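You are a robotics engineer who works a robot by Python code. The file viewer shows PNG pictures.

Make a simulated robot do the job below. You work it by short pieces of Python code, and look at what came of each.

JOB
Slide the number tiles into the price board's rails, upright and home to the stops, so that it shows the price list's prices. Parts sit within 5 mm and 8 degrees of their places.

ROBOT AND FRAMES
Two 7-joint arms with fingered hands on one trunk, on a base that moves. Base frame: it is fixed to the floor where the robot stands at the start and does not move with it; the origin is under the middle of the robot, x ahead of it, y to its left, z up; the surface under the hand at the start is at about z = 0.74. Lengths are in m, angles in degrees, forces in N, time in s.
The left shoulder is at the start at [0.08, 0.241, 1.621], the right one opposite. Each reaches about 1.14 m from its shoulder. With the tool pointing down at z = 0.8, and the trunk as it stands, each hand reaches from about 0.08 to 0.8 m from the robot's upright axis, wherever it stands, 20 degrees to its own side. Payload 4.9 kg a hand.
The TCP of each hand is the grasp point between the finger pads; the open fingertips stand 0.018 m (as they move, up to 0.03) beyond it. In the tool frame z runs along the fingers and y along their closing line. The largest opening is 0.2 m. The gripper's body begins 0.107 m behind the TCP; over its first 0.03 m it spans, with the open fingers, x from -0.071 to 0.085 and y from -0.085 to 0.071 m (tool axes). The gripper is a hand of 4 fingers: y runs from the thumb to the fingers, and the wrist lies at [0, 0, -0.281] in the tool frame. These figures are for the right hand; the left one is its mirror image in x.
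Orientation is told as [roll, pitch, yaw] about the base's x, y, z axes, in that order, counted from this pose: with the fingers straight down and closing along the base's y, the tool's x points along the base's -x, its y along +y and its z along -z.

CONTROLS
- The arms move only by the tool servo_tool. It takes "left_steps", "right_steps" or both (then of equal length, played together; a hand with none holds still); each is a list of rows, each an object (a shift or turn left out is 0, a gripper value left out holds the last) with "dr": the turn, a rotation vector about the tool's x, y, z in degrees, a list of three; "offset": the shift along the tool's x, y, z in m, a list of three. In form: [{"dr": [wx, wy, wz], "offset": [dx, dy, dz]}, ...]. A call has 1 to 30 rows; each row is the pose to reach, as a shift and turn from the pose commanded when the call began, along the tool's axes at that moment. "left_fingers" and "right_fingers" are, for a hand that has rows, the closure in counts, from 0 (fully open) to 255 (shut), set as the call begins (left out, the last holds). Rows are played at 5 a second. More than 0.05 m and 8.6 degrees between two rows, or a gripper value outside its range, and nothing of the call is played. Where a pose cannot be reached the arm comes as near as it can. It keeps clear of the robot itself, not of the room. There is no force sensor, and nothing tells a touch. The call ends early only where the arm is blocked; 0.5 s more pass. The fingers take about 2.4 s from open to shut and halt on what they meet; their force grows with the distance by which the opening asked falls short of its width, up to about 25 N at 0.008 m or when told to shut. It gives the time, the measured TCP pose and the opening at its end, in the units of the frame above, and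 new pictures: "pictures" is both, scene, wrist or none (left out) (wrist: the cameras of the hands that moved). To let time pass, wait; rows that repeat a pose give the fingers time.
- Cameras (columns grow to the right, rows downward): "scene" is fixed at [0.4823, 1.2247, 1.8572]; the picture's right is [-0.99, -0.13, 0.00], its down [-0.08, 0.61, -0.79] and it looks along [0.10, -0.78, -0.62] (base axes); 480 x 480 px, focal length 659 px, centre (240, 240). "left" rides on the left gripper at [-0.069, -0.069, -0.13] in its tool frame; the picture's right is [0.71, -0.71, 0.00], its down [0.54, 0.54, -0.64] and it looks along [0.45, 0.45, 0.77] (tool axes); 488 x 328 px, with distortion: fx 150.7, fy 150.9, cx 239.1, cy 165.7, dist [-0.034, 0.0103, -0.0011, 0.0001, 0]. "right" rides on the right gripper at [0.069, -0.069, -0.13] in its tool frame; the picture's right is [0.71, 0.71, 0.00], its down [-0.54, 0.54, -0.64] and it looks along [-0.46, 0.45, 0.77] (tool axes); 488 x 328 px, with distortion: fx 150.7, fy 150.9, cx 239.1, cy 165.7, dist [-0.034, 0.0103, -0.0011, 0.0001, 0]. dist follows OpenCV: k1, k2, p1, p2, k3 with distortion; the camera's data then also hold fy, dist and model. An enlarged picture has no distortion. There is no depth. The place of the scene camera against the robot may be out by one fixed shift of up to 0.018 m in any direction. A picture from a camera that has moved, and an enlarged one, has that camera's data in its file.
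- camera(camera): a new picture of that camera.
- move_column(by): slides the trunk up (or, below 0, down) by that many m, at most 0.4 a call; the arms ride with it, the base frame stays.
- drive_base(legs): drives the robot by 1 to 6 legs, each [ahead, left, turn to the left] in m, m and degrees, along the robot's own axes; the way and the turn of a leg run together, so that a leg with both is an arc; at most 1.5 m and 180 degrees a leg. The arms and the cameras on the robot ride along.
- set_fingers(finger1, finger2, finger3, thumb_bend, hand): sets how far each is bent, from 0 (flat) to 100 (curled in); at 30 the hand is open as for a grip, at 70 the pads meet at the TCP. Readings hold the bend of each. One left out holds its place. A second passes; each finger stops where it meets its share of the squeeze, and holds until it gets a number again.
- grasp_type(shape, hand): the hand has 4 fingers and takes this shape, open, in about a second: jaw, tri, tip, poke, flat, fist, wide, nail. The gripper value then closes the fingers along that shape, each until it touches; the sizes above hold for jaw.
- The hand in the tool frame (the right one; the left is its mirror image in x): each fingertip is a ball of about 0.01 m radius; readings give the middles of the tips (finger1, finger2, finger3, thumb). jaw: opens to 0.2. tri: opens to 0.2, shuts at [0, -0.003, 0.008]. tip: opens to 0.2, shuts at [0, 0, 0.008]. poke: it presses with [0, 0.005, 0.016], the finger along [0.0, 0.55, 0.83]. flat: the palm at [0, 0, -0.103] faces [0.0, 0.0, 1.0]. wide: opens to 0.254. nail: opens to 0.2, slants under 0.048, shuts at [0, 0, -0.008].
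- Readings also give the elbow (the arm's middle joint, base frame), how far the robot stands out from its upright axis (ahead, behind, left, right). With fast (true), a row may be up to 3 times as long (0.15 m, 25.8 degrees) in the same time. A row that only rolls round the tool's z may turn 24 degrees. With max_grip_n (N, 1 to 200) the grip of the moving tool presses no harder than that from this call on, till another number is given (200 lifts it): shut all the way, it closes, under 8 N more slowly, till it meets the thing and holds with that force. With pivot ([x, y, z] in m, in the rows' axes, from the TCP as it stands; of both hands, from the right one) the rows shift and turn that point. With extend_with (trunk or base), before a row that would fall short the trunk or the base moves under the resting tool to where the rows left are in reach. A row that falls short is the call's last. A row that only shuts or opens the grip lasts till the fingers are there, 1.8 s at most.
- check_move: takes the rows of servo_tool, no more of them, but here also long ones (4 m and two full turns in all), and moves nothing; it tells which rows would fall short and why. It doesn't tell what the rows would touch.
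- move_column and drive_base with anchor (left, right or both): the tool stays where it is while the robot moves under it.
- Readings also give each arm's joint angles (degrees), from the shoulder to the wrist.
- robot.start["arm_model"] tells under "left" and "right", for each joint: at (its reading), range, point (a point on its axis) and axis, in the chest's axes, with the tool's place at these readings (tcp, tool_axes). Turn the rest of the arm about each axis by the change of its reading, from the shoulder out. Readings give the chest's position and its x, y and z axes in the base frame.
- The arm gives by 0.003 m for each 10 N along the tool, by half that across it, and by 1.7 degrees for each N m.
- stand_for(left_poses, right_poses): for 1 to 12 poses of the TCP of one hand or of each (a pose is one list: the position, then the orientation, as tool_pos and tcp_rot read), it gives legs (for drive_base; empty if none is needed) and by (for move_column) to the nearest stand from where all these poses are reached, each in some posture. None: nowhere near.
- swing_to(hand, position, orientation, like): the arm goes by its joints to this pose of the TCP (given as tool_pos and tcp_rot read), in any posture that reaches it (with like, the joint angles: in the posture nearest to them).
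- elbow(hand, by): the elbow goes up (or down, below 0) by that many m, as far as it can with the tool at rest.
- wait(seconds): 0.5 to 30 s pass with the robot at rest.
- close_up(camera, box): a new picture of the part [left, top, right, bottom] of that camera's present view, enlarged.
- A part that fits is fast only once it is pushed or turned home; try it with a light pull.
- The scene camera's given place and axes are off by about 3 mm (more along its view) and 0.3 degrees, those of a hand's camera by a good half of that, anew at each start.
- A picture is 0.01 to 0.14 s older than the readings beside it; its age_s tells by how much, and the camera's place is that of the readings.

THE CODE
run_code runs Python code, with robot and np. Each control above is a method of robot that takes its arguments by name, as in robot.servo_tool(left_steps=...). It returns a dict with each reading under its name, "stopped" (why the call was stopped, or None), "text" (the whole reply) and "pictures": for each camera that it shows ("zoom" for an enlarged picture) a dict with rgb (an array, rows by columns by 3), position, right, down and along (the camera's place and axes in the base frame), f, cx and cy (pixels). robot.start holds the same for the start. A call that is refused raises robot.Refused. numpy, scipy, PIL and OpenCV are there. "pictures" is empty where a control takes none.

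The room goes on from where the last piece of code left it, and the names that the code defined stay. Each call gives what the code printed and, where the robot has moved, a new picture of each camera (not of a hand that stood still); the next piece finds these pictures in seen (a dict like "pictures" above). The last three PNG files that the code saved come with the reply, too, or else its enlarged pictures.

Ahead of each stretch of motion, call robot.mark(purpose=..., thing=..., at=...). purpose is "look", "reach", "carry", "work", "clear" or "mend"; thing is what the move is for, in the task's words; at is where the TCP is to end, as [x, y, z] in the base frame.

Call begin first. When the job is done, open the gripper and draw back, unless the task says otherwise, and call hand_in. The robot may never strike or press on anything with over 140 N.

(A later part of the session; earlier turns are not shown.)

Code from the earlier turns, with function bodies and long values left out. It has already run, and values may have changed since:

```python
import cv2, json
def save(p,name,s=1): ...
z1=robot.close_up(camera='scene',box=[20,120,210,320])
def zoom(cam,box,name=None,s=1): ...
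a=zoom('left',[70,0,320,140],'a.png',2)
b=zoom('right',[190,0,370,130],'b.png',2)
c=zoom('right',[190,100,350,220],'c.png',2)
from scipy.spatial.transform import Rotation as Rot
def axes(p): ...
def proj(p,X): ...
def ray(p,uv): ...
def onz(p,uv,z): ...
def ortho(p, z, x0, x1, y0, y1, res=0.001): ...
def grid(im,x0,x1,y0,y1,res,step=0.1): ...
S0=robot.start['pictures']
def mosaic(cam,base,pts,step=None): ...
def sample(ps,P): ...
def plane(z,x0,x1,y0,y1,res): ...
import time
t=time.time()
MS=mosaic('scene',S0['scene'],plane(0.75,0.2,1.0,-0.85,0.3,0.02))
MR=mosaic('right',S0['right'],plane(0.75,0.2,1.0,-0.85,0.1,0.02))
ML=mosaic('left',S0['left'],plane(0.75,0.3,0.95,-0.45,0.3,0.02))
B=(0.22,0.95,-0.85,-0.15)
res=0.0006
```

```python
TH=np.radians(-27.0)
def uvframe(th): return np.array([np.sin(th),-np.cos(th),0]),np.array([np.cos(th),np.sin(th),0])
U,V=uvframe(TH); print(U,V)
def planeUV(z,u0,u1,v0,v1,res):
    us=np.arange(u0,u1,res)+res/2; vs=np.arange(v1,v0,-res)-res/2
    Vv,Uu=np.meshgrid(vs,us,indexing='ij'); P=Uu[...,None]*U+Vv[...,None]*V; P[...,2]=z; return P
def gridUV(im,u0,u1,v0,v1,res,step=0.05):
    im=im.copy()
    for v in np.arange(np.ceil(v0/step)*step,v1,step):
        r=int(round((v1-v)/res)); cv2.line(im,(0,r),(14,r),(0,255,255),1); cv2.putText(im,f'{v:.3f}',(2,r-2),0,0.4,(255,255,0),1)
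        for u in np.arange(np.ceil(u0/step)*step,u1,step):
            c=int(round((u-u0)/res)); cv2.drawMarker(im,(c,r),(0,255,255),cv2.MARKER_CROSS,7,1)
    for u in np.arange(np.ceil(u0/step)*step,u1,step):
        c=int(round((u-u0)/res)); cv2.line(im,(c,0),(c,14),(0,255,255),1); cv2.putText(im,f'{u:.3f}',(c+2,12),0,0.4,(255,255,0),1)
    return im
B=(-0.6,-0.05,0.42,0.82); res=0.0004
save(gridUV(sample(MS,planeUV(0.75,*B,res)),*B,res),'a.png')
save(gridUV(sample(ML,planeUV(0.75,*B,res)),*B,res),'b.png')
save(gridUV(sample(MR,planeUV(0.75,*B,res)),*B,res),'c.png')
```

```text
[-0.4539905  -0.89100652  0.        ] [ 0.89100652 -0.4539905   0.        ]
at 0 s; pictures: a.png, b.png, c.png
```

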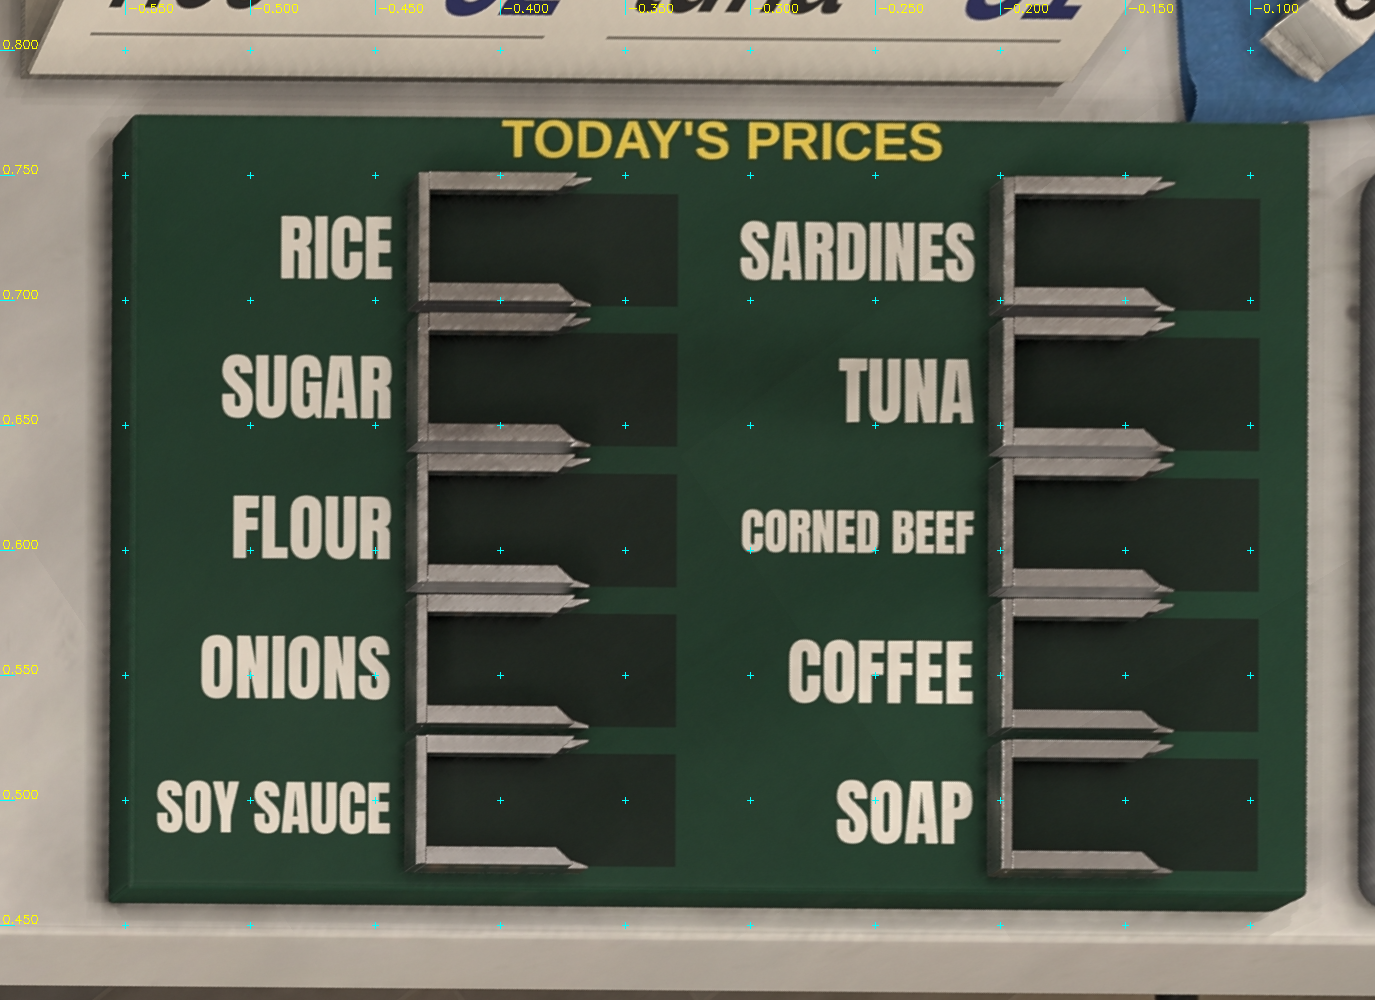

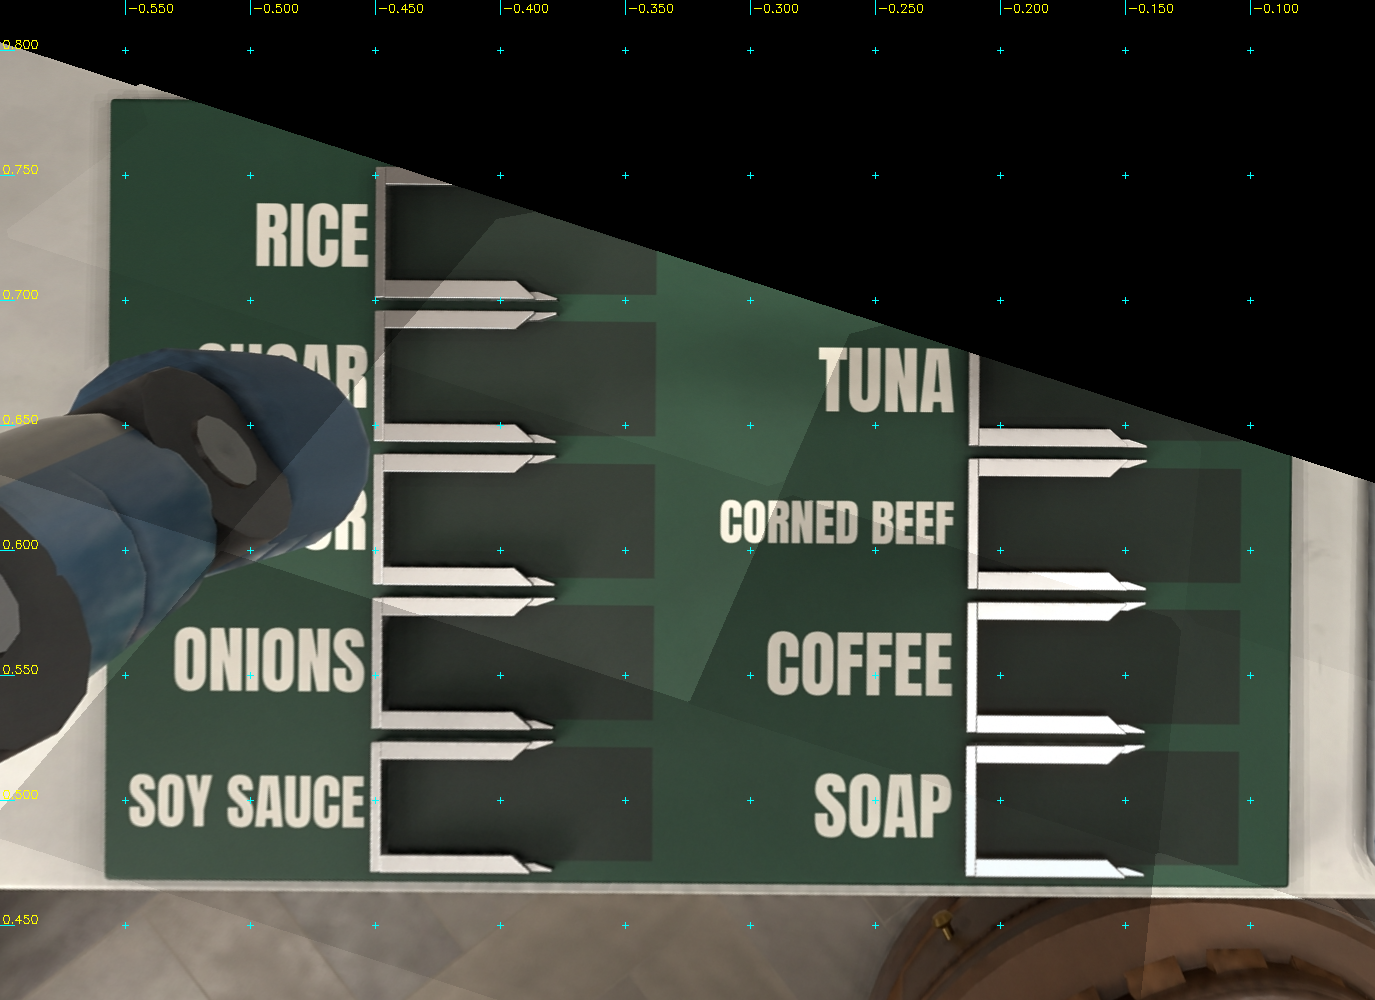

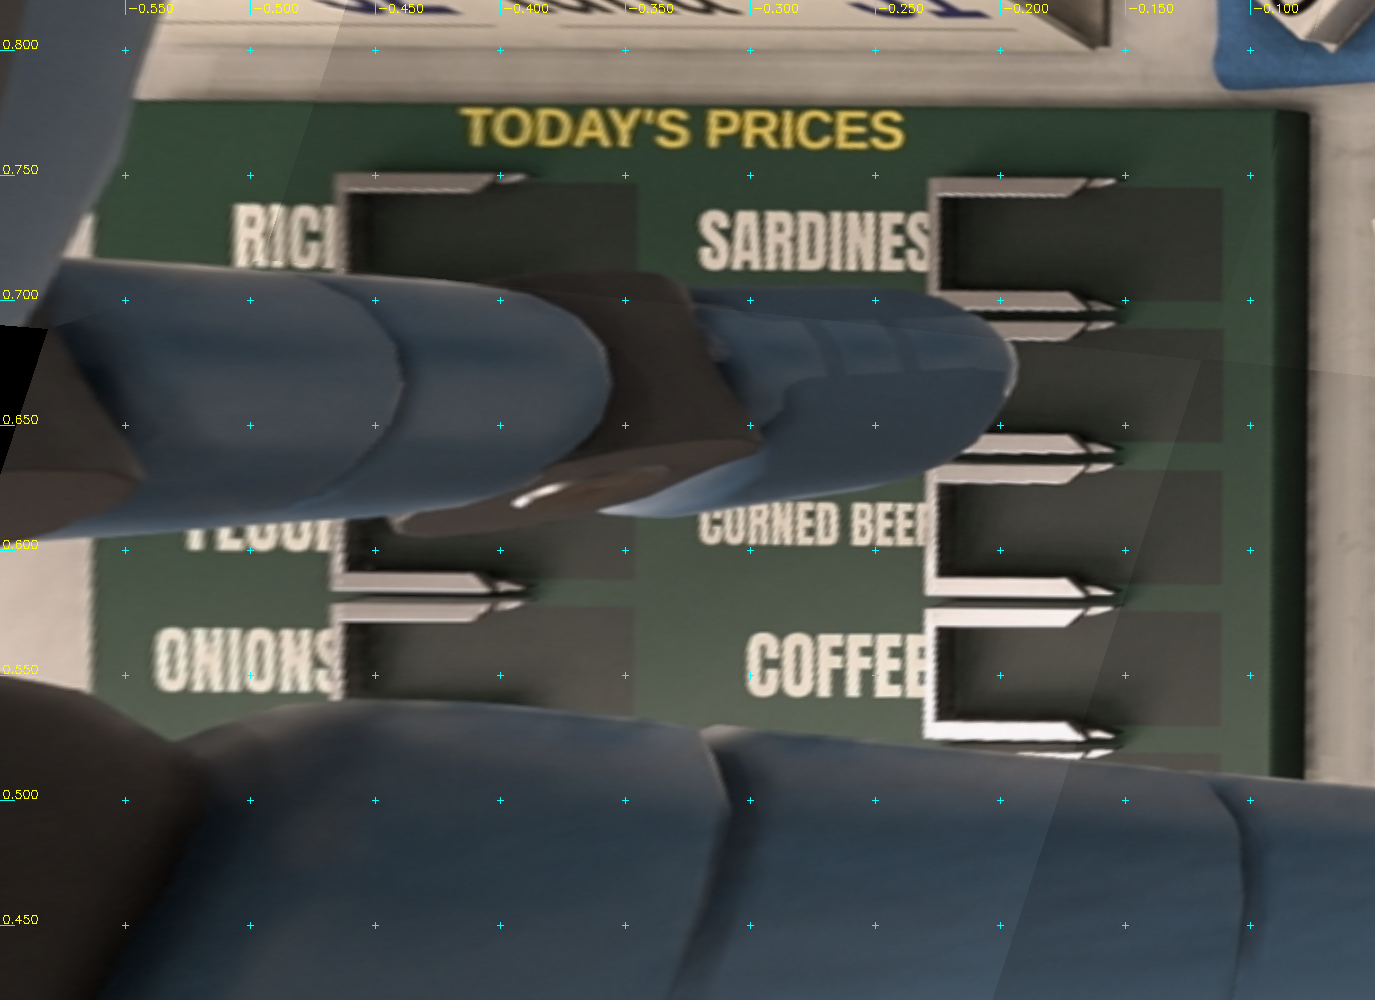

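```python
from scipy import ndimage as ndi
def redbars(ps,z,B,res=0.0003):
    P=planeUV(z,*B,res); im=sample(ps,P).astype(np.float32)
    r,g,b=im[...,0],im[...,1],im[...,2]
    red=(r-0.5*(g+b))/(r+20)
    m=(red>0.27)&(r>90)&(np.abs(g-b)<22)
    lab,n=ndi.label(m); out=[]
    for i,sl in enumerate(ndi.find_objects(lab)):
        ys,xs=np.nonzero(lab[sl]==i+1); ys=ys+sl[0].start; xs=xs+sl[1].start
        A=len(ys)*res*res
        if not(25e-6<A<140e-6): continue
        pts=P[ys,xs][:,:2]; c=pts.mean(0); w,vec=np.linalg.eigh(np.cov(pts.T))
        L,Wd=np.sqrt(12*w[1]),np.sqrt(12*w[0])
        if not(0.014<L<0.03 and Wd<0.007): continue
        up=vec[:,0]
        def dark(s):
            q=np.array([np.r_[c+up*s*a+vec[:,1]*b_,z] for a in np.linspace(0.006,0.022,12) for b_ in np.linspace(-0.007,0.007,12)])
            uu=((q@U-B[0])/res).astype(int).clip(0,im.shape[1]-1); vv=((B[3]-q@V)/res).astype(int).clip(0,im.shape[0]-1)
            return im[vv,uu].mean(1).std()
        if dark(-1)>dark(1): up=-up
        out.append(dict(c=np.r_[c,z],up=up,L=L,W=Wd,ang=np.degrees(np.arctan2(up[1],up[0]))))
    return out
BT=(-0.15,0.5,0.42,1.05)
RS=redbars(MS,0.765,BT); RR=redbars(MR,0.765,BT); RL=redbars(ML,0.765,BT)
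for n,Rr in (('S',RS),('R',RR),('L',RL)):
    for t in sorted(Rr,key=lambda t:t['c'][1]): print(n,t['c'].round(4),round(t['ang'],1),round(t['L'],4),round(t['W'],4))
a=zoom('scene',[280,170,320,210],'a.png',2)
b=zoom('scene',[320,130,400,210],'b.png',2)
```

```text
S [ 0.4201 -0.6448  0.765 ] -58.5 0.0213 0.0033
S [ 0.8047 -0.6     0.765 ] 158.4 0.0211 0.0033
S [ 0.526  -0.5701  0.765 ] 148.0 0.0213 0.0034
S [ 0.3561 -0.5688  0.765 ] 113.7 0.0213 0.0033
S [ 0.538 -0.504  0.765] 175.1 0.0216 0.0034
S [ 0.727  -0.5036  0.765 ] -20.2 0.0212 0.0034
S [ 0.4022 -0.463   0.765 ] 64.5 0.0214 0.0034
S [ 0.7383 -0.4534  0.765 ] 26.4 0.0212 0.0034
S [ 0.8225 -0.4265  0.765 ] -21.6 0.0214 0.0027
S [ 0.6983 -0.4083  0.765 ] 118.3 0.0196 0.0033
S [ 0.5674 -0.407   0.765 ] -144.1 0.0214 0.0034
S [ 0.5028 -0.364   0.765 ] -144.9 0.0217 0.0032
S [ 0.3936 -0.3202  0.765 ] 108.1 0.0216 0.0031
S [ 0.7605 -0.3195  0.765 ] 112.3 0.0217 0.0031
S [ 0.6436 -0.3162  0.765 ] 79.4 0.0187 0.0032
S [ 0.5338 -0.2644  0.765 ] 143.6 0.0216 0.0031
S [ 0.4383 -0.242   0.765 ] 149.0 0.0216 0.0031
R [ 0.512  -0.7036  0.765 ] 133.2 0.0215 0.0033
R [ 0.4291 -0.6604  0.765 ] -59.1 0.0215 0.0032
R [ 0.4935 -0.6343  0.765 ] -28.8 0.0216 0.0033
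R [ 0.3657 -0.5847  0.765 ] 113.3 0.0214 0.003
R [ 0.5342 -0.5798  0.765 ] 147.8 0.0221 0.0034
R [ 0.2899 -0.5386  0.765 ] 68.7 0.0216 0.0032
R [ 0.733  -0.5223  0.765 ] -20.4 0.0213 0.0035
R [ 0.5461 -0.5139  0.765 ] 175.2 0.0217 0.0033
R [ 0.6271 -0.4947  0.765 ] -37.4 0.0216 0.0035
R [ 0.7442 -0.4728  0.765 ] 26.7 0.0215 0.0036
R [ 0.4108 -0.4722  0.765 ] 64.0 0.0215 0.0029
R [ 0.8307 -0.4334  0.765 ] -21.8 0.0215 0.0033
R [ 0.705  -0.4247  0.765 ] 128.4 0.0232 0.0036
R [ 0.5754 -0.4174  0.765 ] -144.0 0.0216 0.0035
R [ 0.5111 -0.3743  0.765 ] -144.9 0.0217 0.0033
R [ 0.7677 -0.3313  0.765 ] 112.7 0.0217 0.0038
R [ 0.6499 -0.3273  0.765 ] 79.5 0.0215 0.0037
R [ 0.8653 -0.3244  0.765 ] -160.5 0.0207 0.0039
R [ 0.542  -0.2753  0.765 ] 143.6 0.0215 0.0035
R [ 0.4472 -0.2522  0.765 ] -31.3 0.0216 0.0035
L [ 0.4041 -0.3237  0.765 ] 107.9 0.0218 0.0032
L [ 0.5431 -0.269   0.765 ] 143.3 0.0217 0.0032
at 0 s; pictures: a.png, b.png
```

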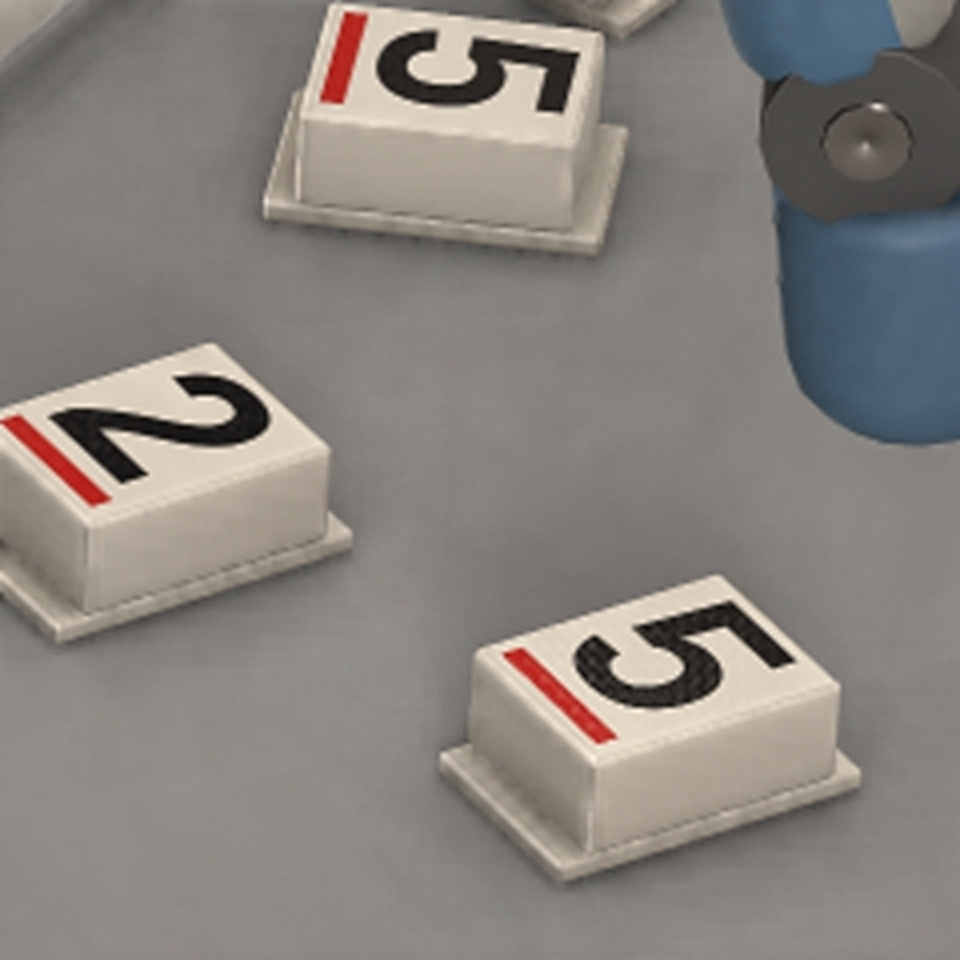

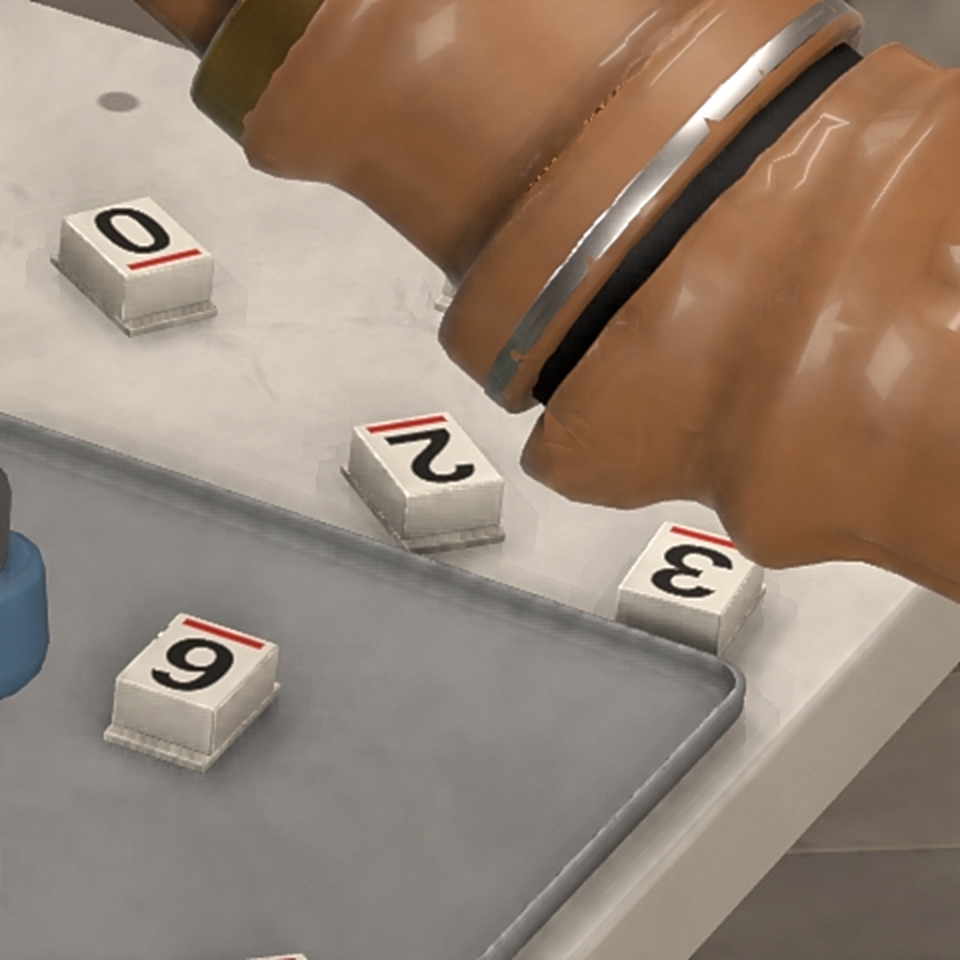

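```python
from scipy.optimize import least_squares
def gray(im): return cv2.cvtColor(im,cv2.COLOR_RGB2GRAY).astype(np.float32)
def shift(a,b):
    # shift (du px, dv px) such that b(x+s) ~ a(x)
    a=gray(a); b=gray(b); m=30
    r=cv2.matchTemplate(b,a[m:-m,m:-m],cv2.TM_CCOEFF_NORMED); _,mx,_,(x,y)=cv2.minMaxLoc(r)
    if not(0<x<r.shape[1]-1 and 0<y<r.shape[0]-1): return None,0
    dx=0.5*(r[y,x-1]-r[y,x+1])/(r[y,x-1]-2*r[y,x]+r[y,x+1]); dy=0.5*(r[y-1,x]-r[y+1,x])/(r[y-1,x]-2*r[y,x]+r[y+1,x])
    return np.array([x+dx-m,y+dy-m]),mx
def W(u,v,z): return u*U+v*V+np.array([0,0,z])
def toUV(X): return np.array([np.dot(X[:2],U[:2]),np.dot(X[:2],V[:2])])
# observations: (point id, camera name, camera pos, world ray)
OBS=[]; PTS={}
def addobs(pid,cam,p,X):
    d=X-p['position']; OBS.append((pid,cam,p['position'].copy(),axes(p),d/np.linalg.norm(d))); PTS.setdefault(pid,X.copy())
feat={'rice':(-0.468,0.721),'onions':(-0.487,0.553),'soy':(-0.5,0.497),'sard':(-0.26,0.719),'tuna':(-0.24,0.663),'corn':(-0.26,0.607),'coffee':(-0.25,0.551),'soap':(-0.24,0.494),'today':(-0.365,0.764),'prices':(-0.265,0.763)}
res=0.0005
for n,(u,v) in feat.items():
    Bp=(u-0.035,u+0.035,v-0.03,v+0.03); P=planeUV(0.755,*Bp,res)
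    a=sample(MS,P); addobs(n,'scene',S0['scene'],W(u,v,0.755))
    for cam,M in (('left',ML),('right',MR)):
        s,q=shift(a,sample(M,P))
        if q>0.85:
            print(n,cam,(s*res*1000).round(1),round(q,2)); addobs(n,cam,S0[cam],W(u+s[0]*res,v-s[1]*res,0.755))
for i,t in enumerate(RR):
    addobs(f't{i}','right',S0['right'],t['c'])
    for cam,L in (('scene',RS),('left',RL)):
        for s in L:
            if np.linalg.norm(s['c']-t['c'])<0.028 and abs(np.dot(s['up'],t['up']))>0.999 and s['L']>0.0205: addobs(f't{i}',cam,S0[cam],s['c'])
def BA(OBS,PTS,sig={'scene':0.00012,'left':0.0006,'right':0.0006},planar=None):
    from collections import Counter
    cnt=Counter(o[0] for o in OBS); ids=[k for k in PTS if cnt[k]>1]; obs=[o for o in OBS if cnt[o[0]]>1]
    ci={'scene':0,'left':1,'right':2}; pi={k:i for i,k in enumerate(ids)}
    def f(x):
        c=x[:18].reshape(3,6); X=x[18:].reshape(-1,3); r=[]
        for pid,cam,pos,R,d in obs:
            k=c[ci[cam]]; p=pos+R@k[:3]; dd=R@Rot.from_rotvec(k[3:]).apply(R.T@d)
            e=X[pi[pid]]-p; e/=np.linalg.norm(e); r+=list(np.cross(e,dd)/sig[cam])
        r+=list(c[0,:3]/0.01)+list(c[0,3:]/np.radians(0.25))+list(c[1:,:3].ravel()/0.0015)+list(c[1:,3:].ravel()/np.radians(0.15))
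        if planar:
            for g in planar:
                z=np.array([X[pi[k],2] for k in g if k in pi]); r+=list((z-z.mean())/0.0001)
        return np.array(r)
    x0=np.r_[np.zeros(18),np.array([PTS[k] for k in ids]).ravel()]
    s=least_squares(f,x0,loss='soft_l1'); 
    return s.x[:18].reshape(3,6),{k:s.x[18+3*i:21+3*i] for i,k in enumerate(ids)},s
C,XP,s=BA(OBS,PTS,planar=[list(feat)])
print(C[:,:3].round(4),np.degrees(C[:,3:]).round(3),np.sqrt(np.mean(s.fun**2)))
for k,x in XP.items(): print(k,x.round(4),toUV(x).round(4))
```

```text
rice left [-3.1 -7.6] 0.99
onions left [-3.7 -6.9] 0.97
onions right [-4.1 -7.9] 0.89
soy left [-3.9 -6.6] 0.99
sard right [-3.8 -8.1] 0.93
tuna left [-3.  -7.4] 0.98
corn left [-3.2 -7.2] 0.97
corn right [-4.2 -7.8] 0.95
coffee left [-3.4 -7. ] 0.99
coffee right [-4.4 -7.6] 0.96
soap left [-3.6 -6.7] 0.99
[[-0.0041  0.0008  0.0016]
 [-0.0001  0.0001 -0.0002]
 [ 0.0001 -0.0003  0.0001]] [[ 0.088 -0.118  0.122]
 [ 0.046  0.032  0.026]
 [-0.014  0.04  -0.008]] 0.12022984953310024
rice [0.8628 0.0883 0.7559] [-0.4704  0.7287]
onions [0.7216 0.182  0.7559] [-0.4898  0.5603]
soy [0.6776 0.2192 0.7559] [-0.5029  0.5042]
sard [ 0.7666 -0.0959  0.7559] [-0.2625  0.7266]
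tuna [ 0.7076 -0.0882  0.7559] [-0.2427  0.6706]
corn [ 0.6668 -0.0448  0.7559] [-0.2628  0.6144]
coffee [ 0.6124 -0.0281  0.7559] [-0.253   0.5584]
soap [ 0.557  -0.0109  0.7559] [-0.2432  0.5012]
t0 [ 0.8315 -0.4322  0.7635] [0.0077 0.9371]
t2 [ 0.7372 -0.5194  0.7571] [0.1281 0.8927]
t3 [ 0.7486 -0.4689  0.757 ] [0.078  0.8799]
t4 [ 0.7698 -0.328   0.761 ] [-0.0573  0.8348]
t8 [ 0.5343 -0.5789  0.7612] [0.2732 0.7389]
t11 [ 0.5463 -0.5124  0.7612] [0.2085 0.7194]
t12 [ 0.5758 -0.415   0.7612] [0.1084 0.7014]
t13 [ 0.4279 -0.6602  0.7572] [0.394 0.681]
t14 [ 0.511  -0.3715  0.7611] [0.0991 0.624 ]
t15 [ 0.542  -0.2715  0.7611] [-0.0042  0.6062]
t16 [ 0.3633 -0.5831  0.7573] [0.3546 0.5885]
t17 [ 0.4099 -0.4704  0.7613] [0.233  0.5788]
t18 [ 0.4462 -0.2484  0.7613] [0.0188 0.5104]
at 0 s; pictures: none, as the robot has not moved
```

```python
CI={'scene':0,'left':1,'right':2}
def fix(p,cam):
    k=C[CI[cam]]; R=axes(p); q=dict(p); q['position']=p['position']+R@k[:3]; R2=R@Rot.from_rotvec(k[3:]).as_matrix()
    q['right'],q['down'],q['along']=R2.T; return q
def fixs(ps,cam): return [fix(p,cam) for p in ps]
def boxedges(c,ex,ey,hx,hy,z0,z1):
    cs=[np.r_[c[:2]+sx*hx*ex[:2]+sy*hy*ey[:2],z] for z in (z0,z1) for sx,sy in((-1,-1),(1,-1),(1,1),(-1,1))]
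    return [(cs[a],cs[b]) for a,b in [(0,1),(1,2),(2,3),(3,0),(4,5),(5,6),(6,7),(7,4),(0,4),(1,5),(2,6),(3,7)]]
def draw(p,edges,s=2,col=(0,255,255),im=None):
    if im is None: im=cv2.resize(p['rgb'],None,fx=s,fy=s,interpolation=cv2.INTER_CUBIC)
    for a,b in edges:
        ua,ub=proj(p,a)*s-0.5,proj(p,b)*s-0.5
        cv2.line(im,tuple((ua*16).astype(int)),tuple((ub*16).astype(int)),col,1,cv2.LINE_AA,4)
    return im
def tileedges(c,up,ztop,H=0.017,F=0.003):
    ex=np.array([up[1],-up[0]])
    return boxedges(c,ex,up,0.013,0.017,ztop-H+F,ztop)+boxedges(c,ex,up,0.014,0.021,ztop-H,ztop-H+F)
a=fix(zoom('scene',[280,170,320,210]),'scene')
E=[]
for k in (11,12,14):
    t=RR[k]; E+=tileedges(XP[f't{k}'][:2]+t['up']*0.0128,t['up'],XP[f't{k}'][2])
save(draw(a,E),'a.png')
uv=proj(S0['right'],XP['t14'])
b=fix(zoom('right',[int(uv[0]-40),int(uv[1]-35),int(uv[0]+20),int(uv[1]+5)]),'right')
save(draw(b,E,3),'b.png')
MSf,MLf,MRf=fixs(MS,'scene'),fixs(ML,'left'),fixs(MR,'right')
Bq=(-0.24,-0.08,0.465,0.59); res=0.00018
save(np.vstack([gridUV(sample(M,planeUV(0.762,*Bq,res)),*Bq,res,0.01) for M in (MSf,MLf)]),'c.png')
```

```text
at 0 s; pictures: a.png, b.png, c.png
```

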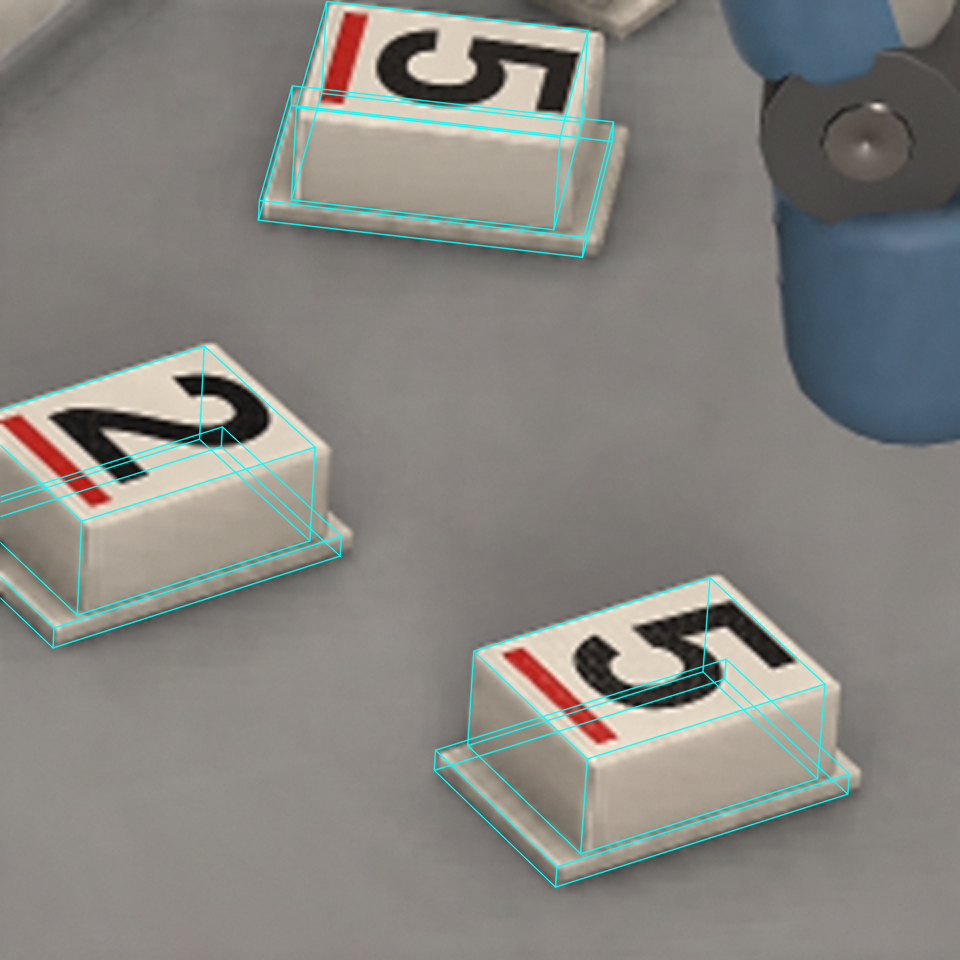

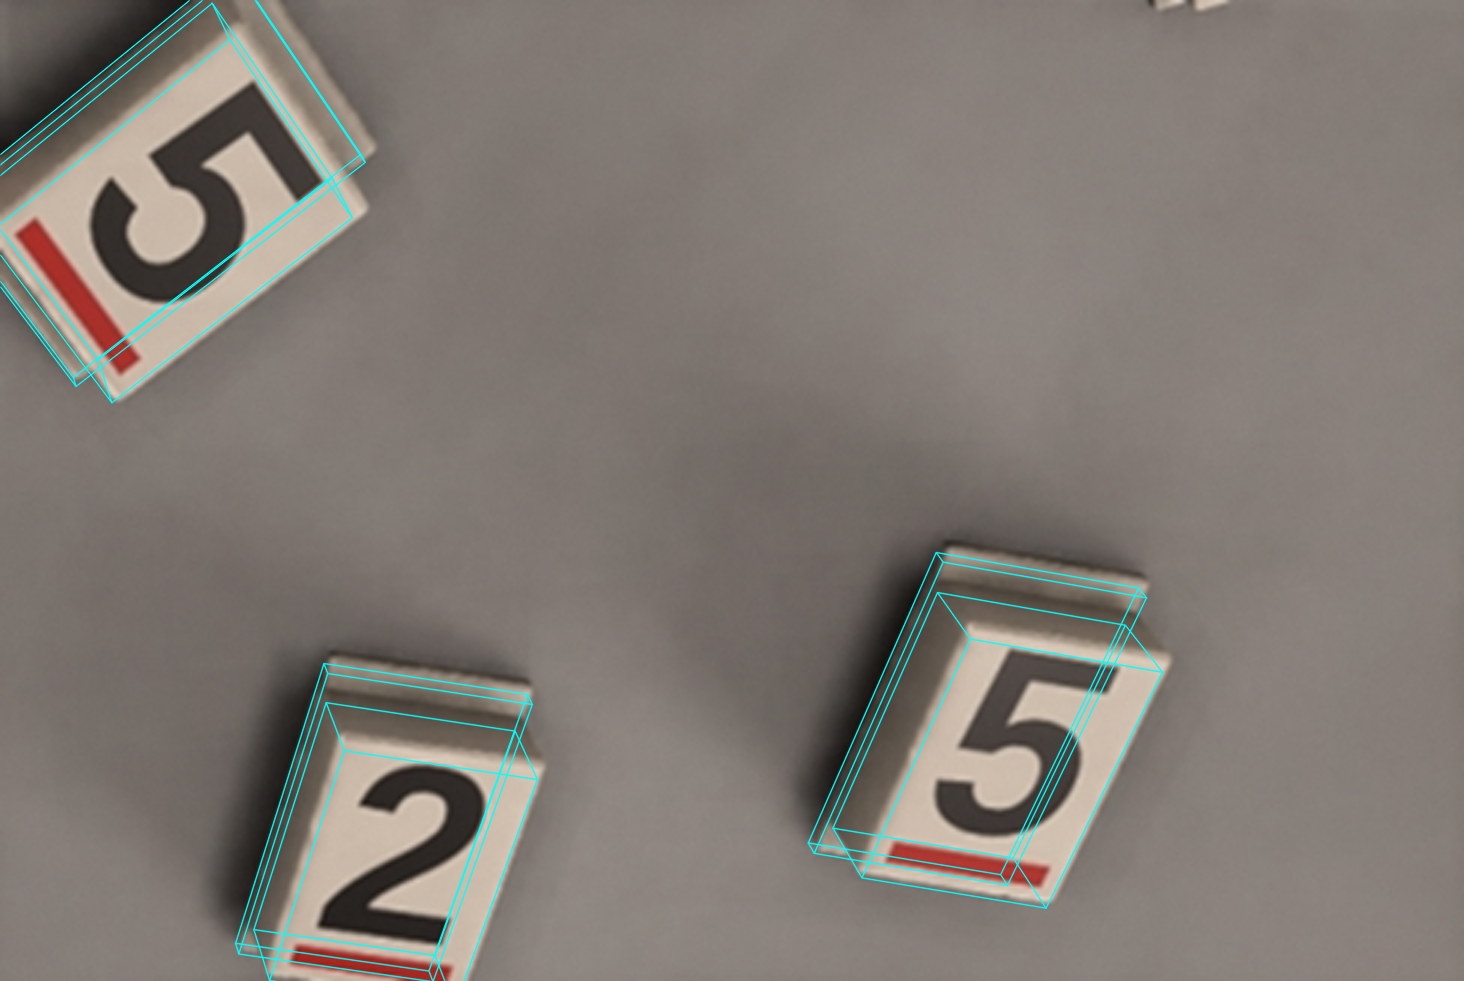

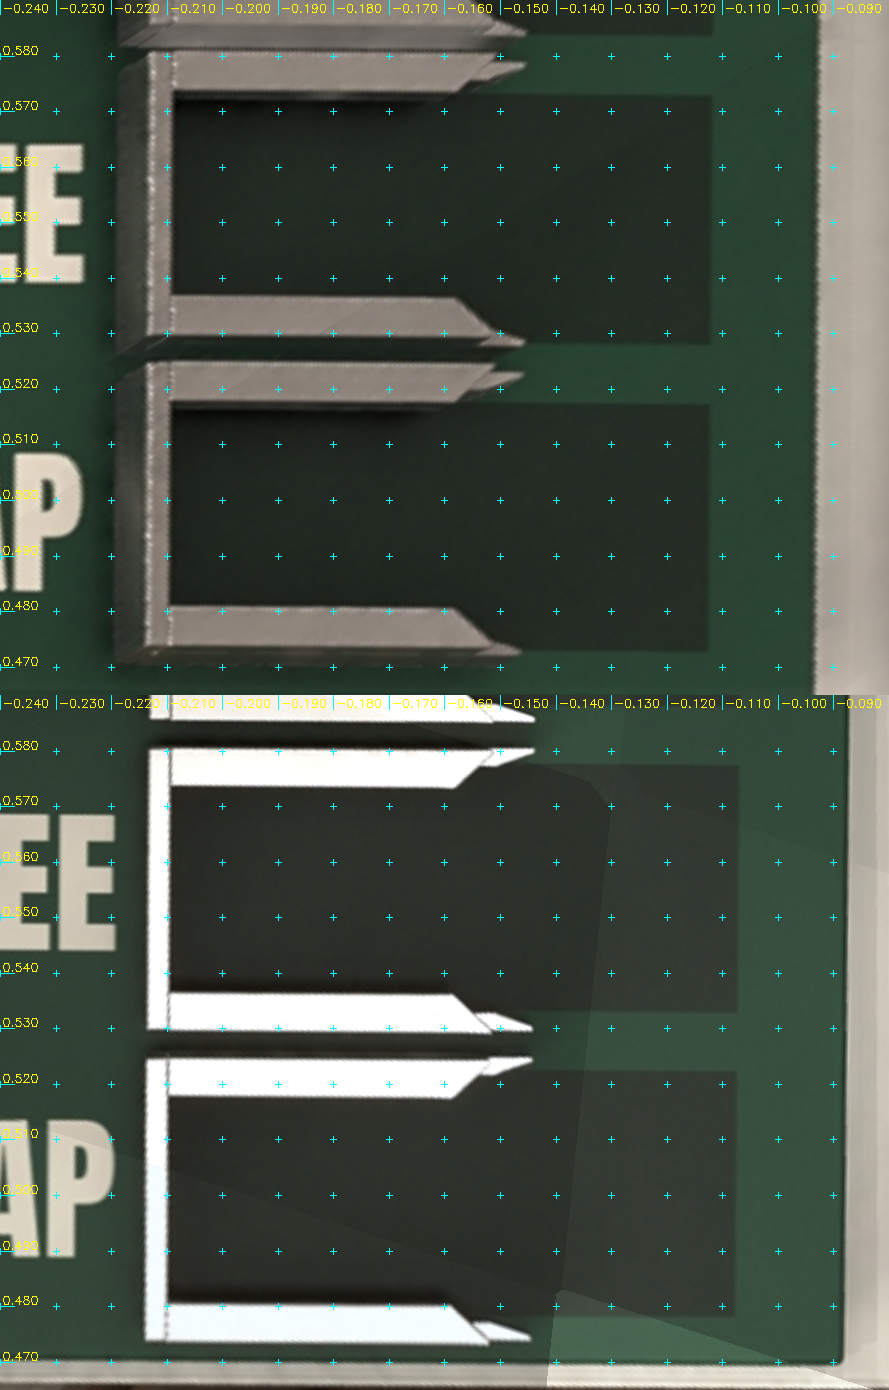

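```python
fa=zoom('right',[0,0,250,230],'a.png',2.5)
fb=zoom('scene',[180,0,380,200],'b.png',2)
fc=zoom('right',[200,170,320,250],'c.png',2.5)
for p in (fa,fb,fc): print(p['f'],p['cx'],p['cy'],p['rgb'].shape)
```

```text
209.8 353.9 235.9 (327, 488, 3)
1582.5 144.0 576.0 (480, 480, 3)
602.7 158.4 -16.6 (327, 488, 3)
at 0 s; pictures: a.png, b.png, c.png
```

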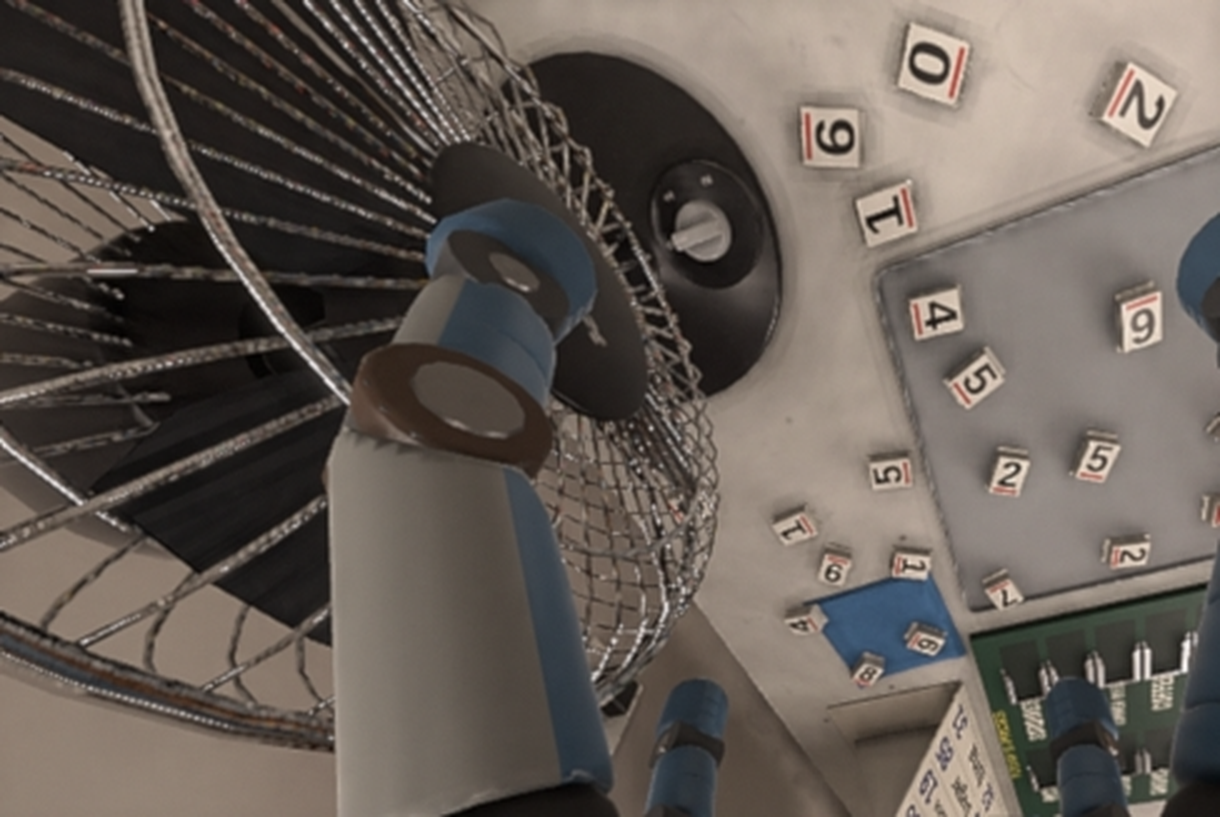

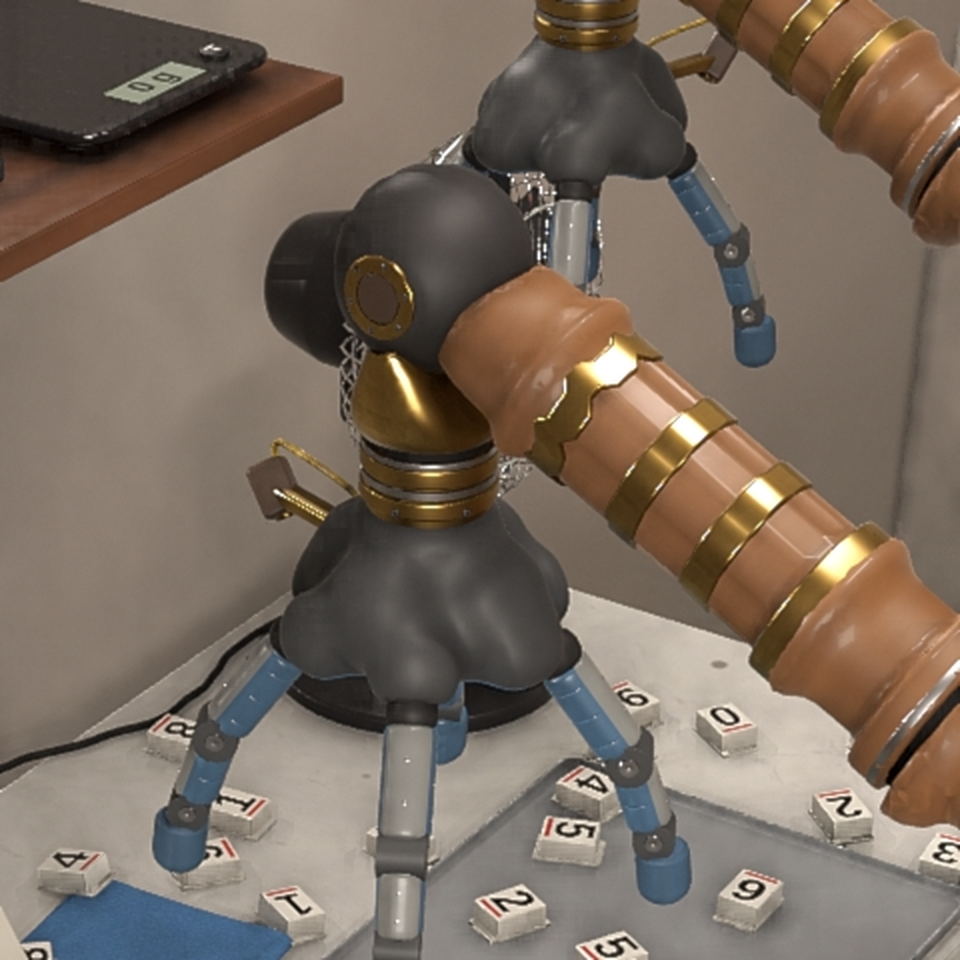

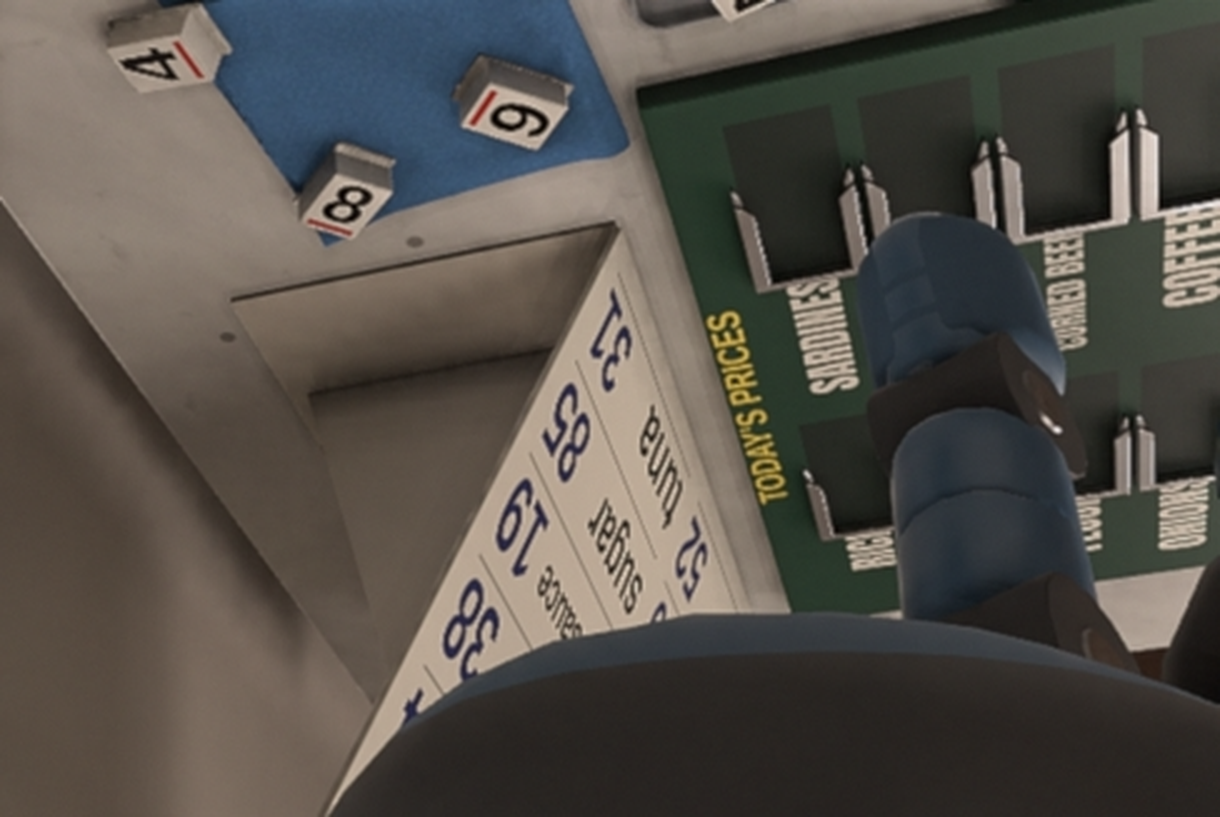

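```python
Sf=fix(S0['scene'],'scene')
def onplane(p,uv,n,d):
    r=ray(p,np.array(uv,float)); return p['position']+r*(d-np.dot(p['position'],n))/np.dot(r,n)
def show(X): return np.r_[toUV(X),X[2]].round(3)
z0=fix(z1['pictures']['zoom'],'scene')
bl=onz(z0,np.array([186,470.]),0.742); br=onz(z0,np.array([443,265.]),0.742)
print('card bottom',show(bl),show(br))
print('card top',show(onplane(z0,[326,27],U,toUV(br)[0])),show(onplane(z0,[32,208],U,toUV(bl)[0])))
fcf=fix(fc,'right')
print(show(onz(fcf,np.array([616,224.])/2.5,0.742)),show(onz(fcf,np.array([232,299.])/2.5,0.742)),show(onz(fcf,np.array([0,197.])/2.5,0.741)),show(onz(fcf,np.array([372,700.])/2.5,0.741)))
print(show(onplane(fcf,np.array([325,810.])/2.5,U,-0.163)))
# shelf front corner for several heights
for z in (1.1,1.2,1.3): print('shelf',show(onz(Sf,np.array([251,16.]),z)),show(onz(Sf,np.array([0,142.]),z)))
AM=robot.start['arm_model']
def FK(hand,q,chest=None):
    m=AM[hand]; R=np.eye(3); t=np.zeros(3); pts=[]
    for i in range(7):
        ax=R@np.array(m['axis'][i]); p=R@np.array(m['point'][i])+t; pts.append(p)
        Ri=Rot.from_rotvec(ax/np.linalg.norm(ax)*np.radians(q[i]-m['at'][i])).as_matrix()
        R=Ri@R; t=Ri@(t-p)+p
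    return R@np.array(m['tcp'])+t, R@np.array(m['tool_axes']).T, np.array(pts)
p,R,pts=FK('right',AM['right']['at']); print(p,R,np.linalg.norm(pts[3]-pts[1]),np.linalg.norm(pts[5]-pts[3]))
save(S0['scene'],'a.png',2)
```

```text
card bottom [-0.584  0.807  0.742] [-0.172  0.799  0.742]
card top [-0.172  0.946  1.008] [-0.584  0.955  1.002]
[-0.168  0.802  0.742] [-0.165  0.99   0.742] [-0.065  1.062  0.741] [-0.596  1.064  0.741]
[-0.163  0.933  0.978]
shelf [0.478 1.062 1.1  ] [-0.529  1.083  1.1  ]
shelf [0.241 0.906 1.2  ] [-0.632  0.924  1.2  ]
shelf [0.004 0.749 1.3  ] [-0.736  0.764  1.3  ]
[ 0.5444 -0.5934 -0.5509] [[-1.0e+00  1.0e-04  6.0e-03]
 [ 1.0e-04  1.0e+00 -2.7e-03]
 [-6.0e-03 -2.7e-03 -1.0e+00]] 0.44911064338312 0.414851045557318
at 0 s; pictures: a.png
```

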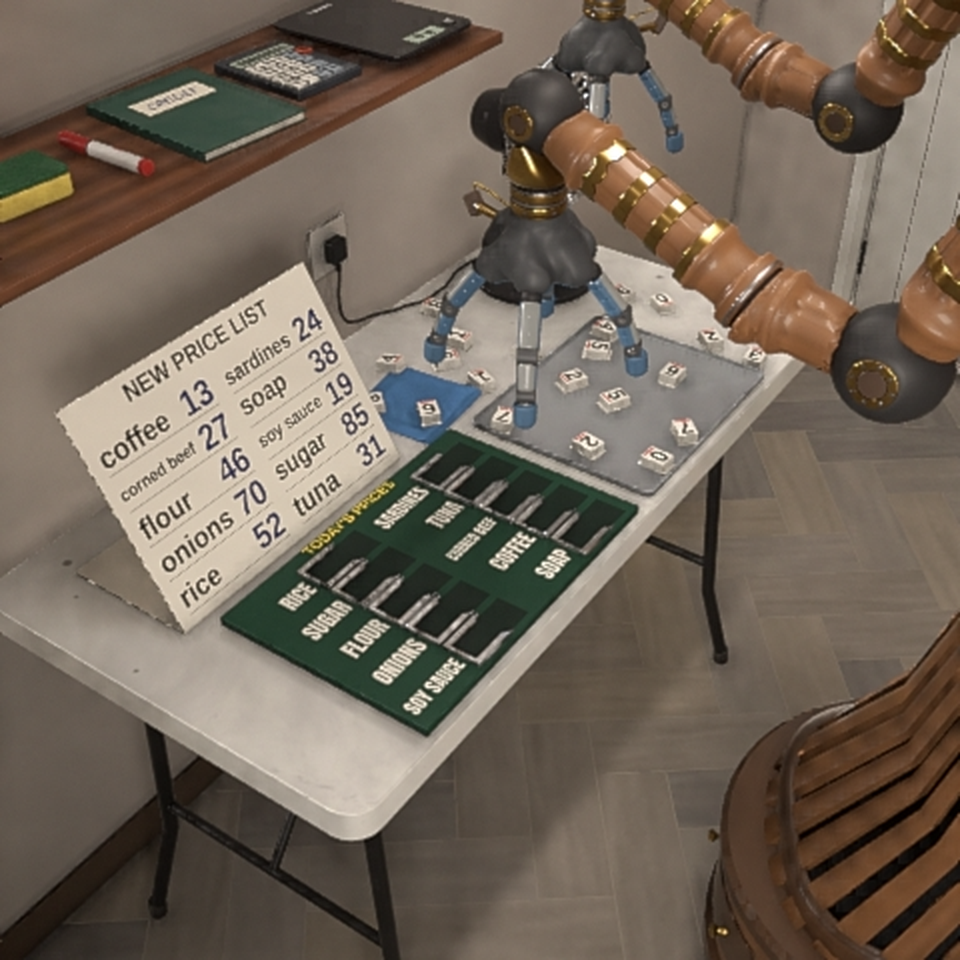

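```python
Lf=fix(S0['left'],'left')
for uv in [(181,180),(230,168),(243,188),(160,215)]: print('chair foot',onz(Lf,np.array(uv,float),0).round(2))
print('socket on wall?',[show(onplane(Sf,[168,126],V,v)) for v in (1.07,1.1,1.13)])
print('shelf back edge',[show(onplane(Sf,[0,66],V,v)) for v in (1.07,1.1,1.13)])
R0=np.diag([-1.,1,-1])
def RPY(r): return Rot.from_euler('xyz',r,degrees=True).as_matrix()@R0
def toRPY(R): return Rot.from_matrix(R@R0).as_euler('xyz',degrees=True)
ST=robot.start
def meas(h='right'): return np.array(ST[h+'_tool_pos'],float),RPY(ST[h+'_tcp_rot'])
CMD={h:meas(h) for h in('left','right')}
def rows_for(h,poses):
    p0,Rr=CMD[h]
    return [{'offset':[float(v) for v in Rr.T@(p-p0)],'dr':[float(v) for v in np.degrees(Rot.from_matrix(Rr.T@R).as_rotvec())]} for p,R in poses]
def lerp(a,b,n,ease=True):
    rv=Rot.from_matrix(b[1]@a[1].T).as_rotvec(); out=[]
    for i in range(1,n+1):
        s=i/n
        if ease: s=0.5*s+0.5*(s*s*(3-2*s))
        out.append((a[0]+(b[0]-a[0])*s,Rot.from_rotvec(rv*s).as_matrix()@a[1]))
    return out
def status(h='right'):
    p,R=meas(h); e=p-CMD[h][0]; er=np.degrees(Rot.from_matrix(R@CMD[h][1].T).as_rotvec())
    print(f"t={ST['time']} {h} uvz",np.r_[toUV(p),p[2]].round(4),'rot',ST[h+'_tcp_rot'],'err mm',(e*1000).round(1),'deg',er.round(2),'w',ST[h+'_gripper_width'],'q',ST[h+'_joint angles'],'chest z',ST['chest position'][2],'stopped',ST['stopped'])
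def servo(right=None,left=None,**kw):
    global ST
    a={}
    if right: a['right_steps']=rows_for('right',right)
    if left: a['left_steps']=rows_for('left',left)
    ST=robot.servo_tool(**a,**kw)
    for h,L in(('right',right),('left',left)):
        if L: CMD[h]=L[-1]; status(h)
    if ST['stopped']: print(ST['text']); raise RuntimeError('stopped')
    return ST
Lpark=(np.array([0.22,0.58,1.05]),RPY([0,0,70]))
mid=(np.array([0.50,0.33,1.05]),RPY([0,0,35]))
lp=lerp(CMD['left'],mid,9,False)+lerp(mid,Lpark,9,False)
print(robot.check_move(left_steps=rows_for('left',lp))['text'])
```

```text
chair foot [0.26 1.25 0.  ]
chair foot [-0.01  0.72  0.  ]
chair foot [-0.33  0.85  0.  ]
chair foot [0.09 2.11 0.  ]
socket on wall? [array([0.038, 1.07 , 0.892]), array([0.072, 1.1  , 0.868]), array([0.105, 1.13 , 0.844])]
shelf back edge [array([-0.491,  1.07 ,  1.273]), array([-0.47 ,  1.1  ,  1.258]), array([-0.449,  1.13 ,  1.244])]
left hand would fall short: row 14, 15, 16, 17, 18 (row 14: joint 1, 7 at its end (1 is at the shoulder); short by 0.021 m and 2.0 degrees; another posture of the arm reaches the last pose; with extend_with the robot looks for a place from which the rows are in reach)
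left fingertips at the last pose, as now bent (base frame): [[0.257, 0.684, 1.04], [0.116, 0.619, 1.04], [0.182, 0.478, 1.041], [0.323, 0.543, 1.041]]
at 0 s; pictures: scene
```

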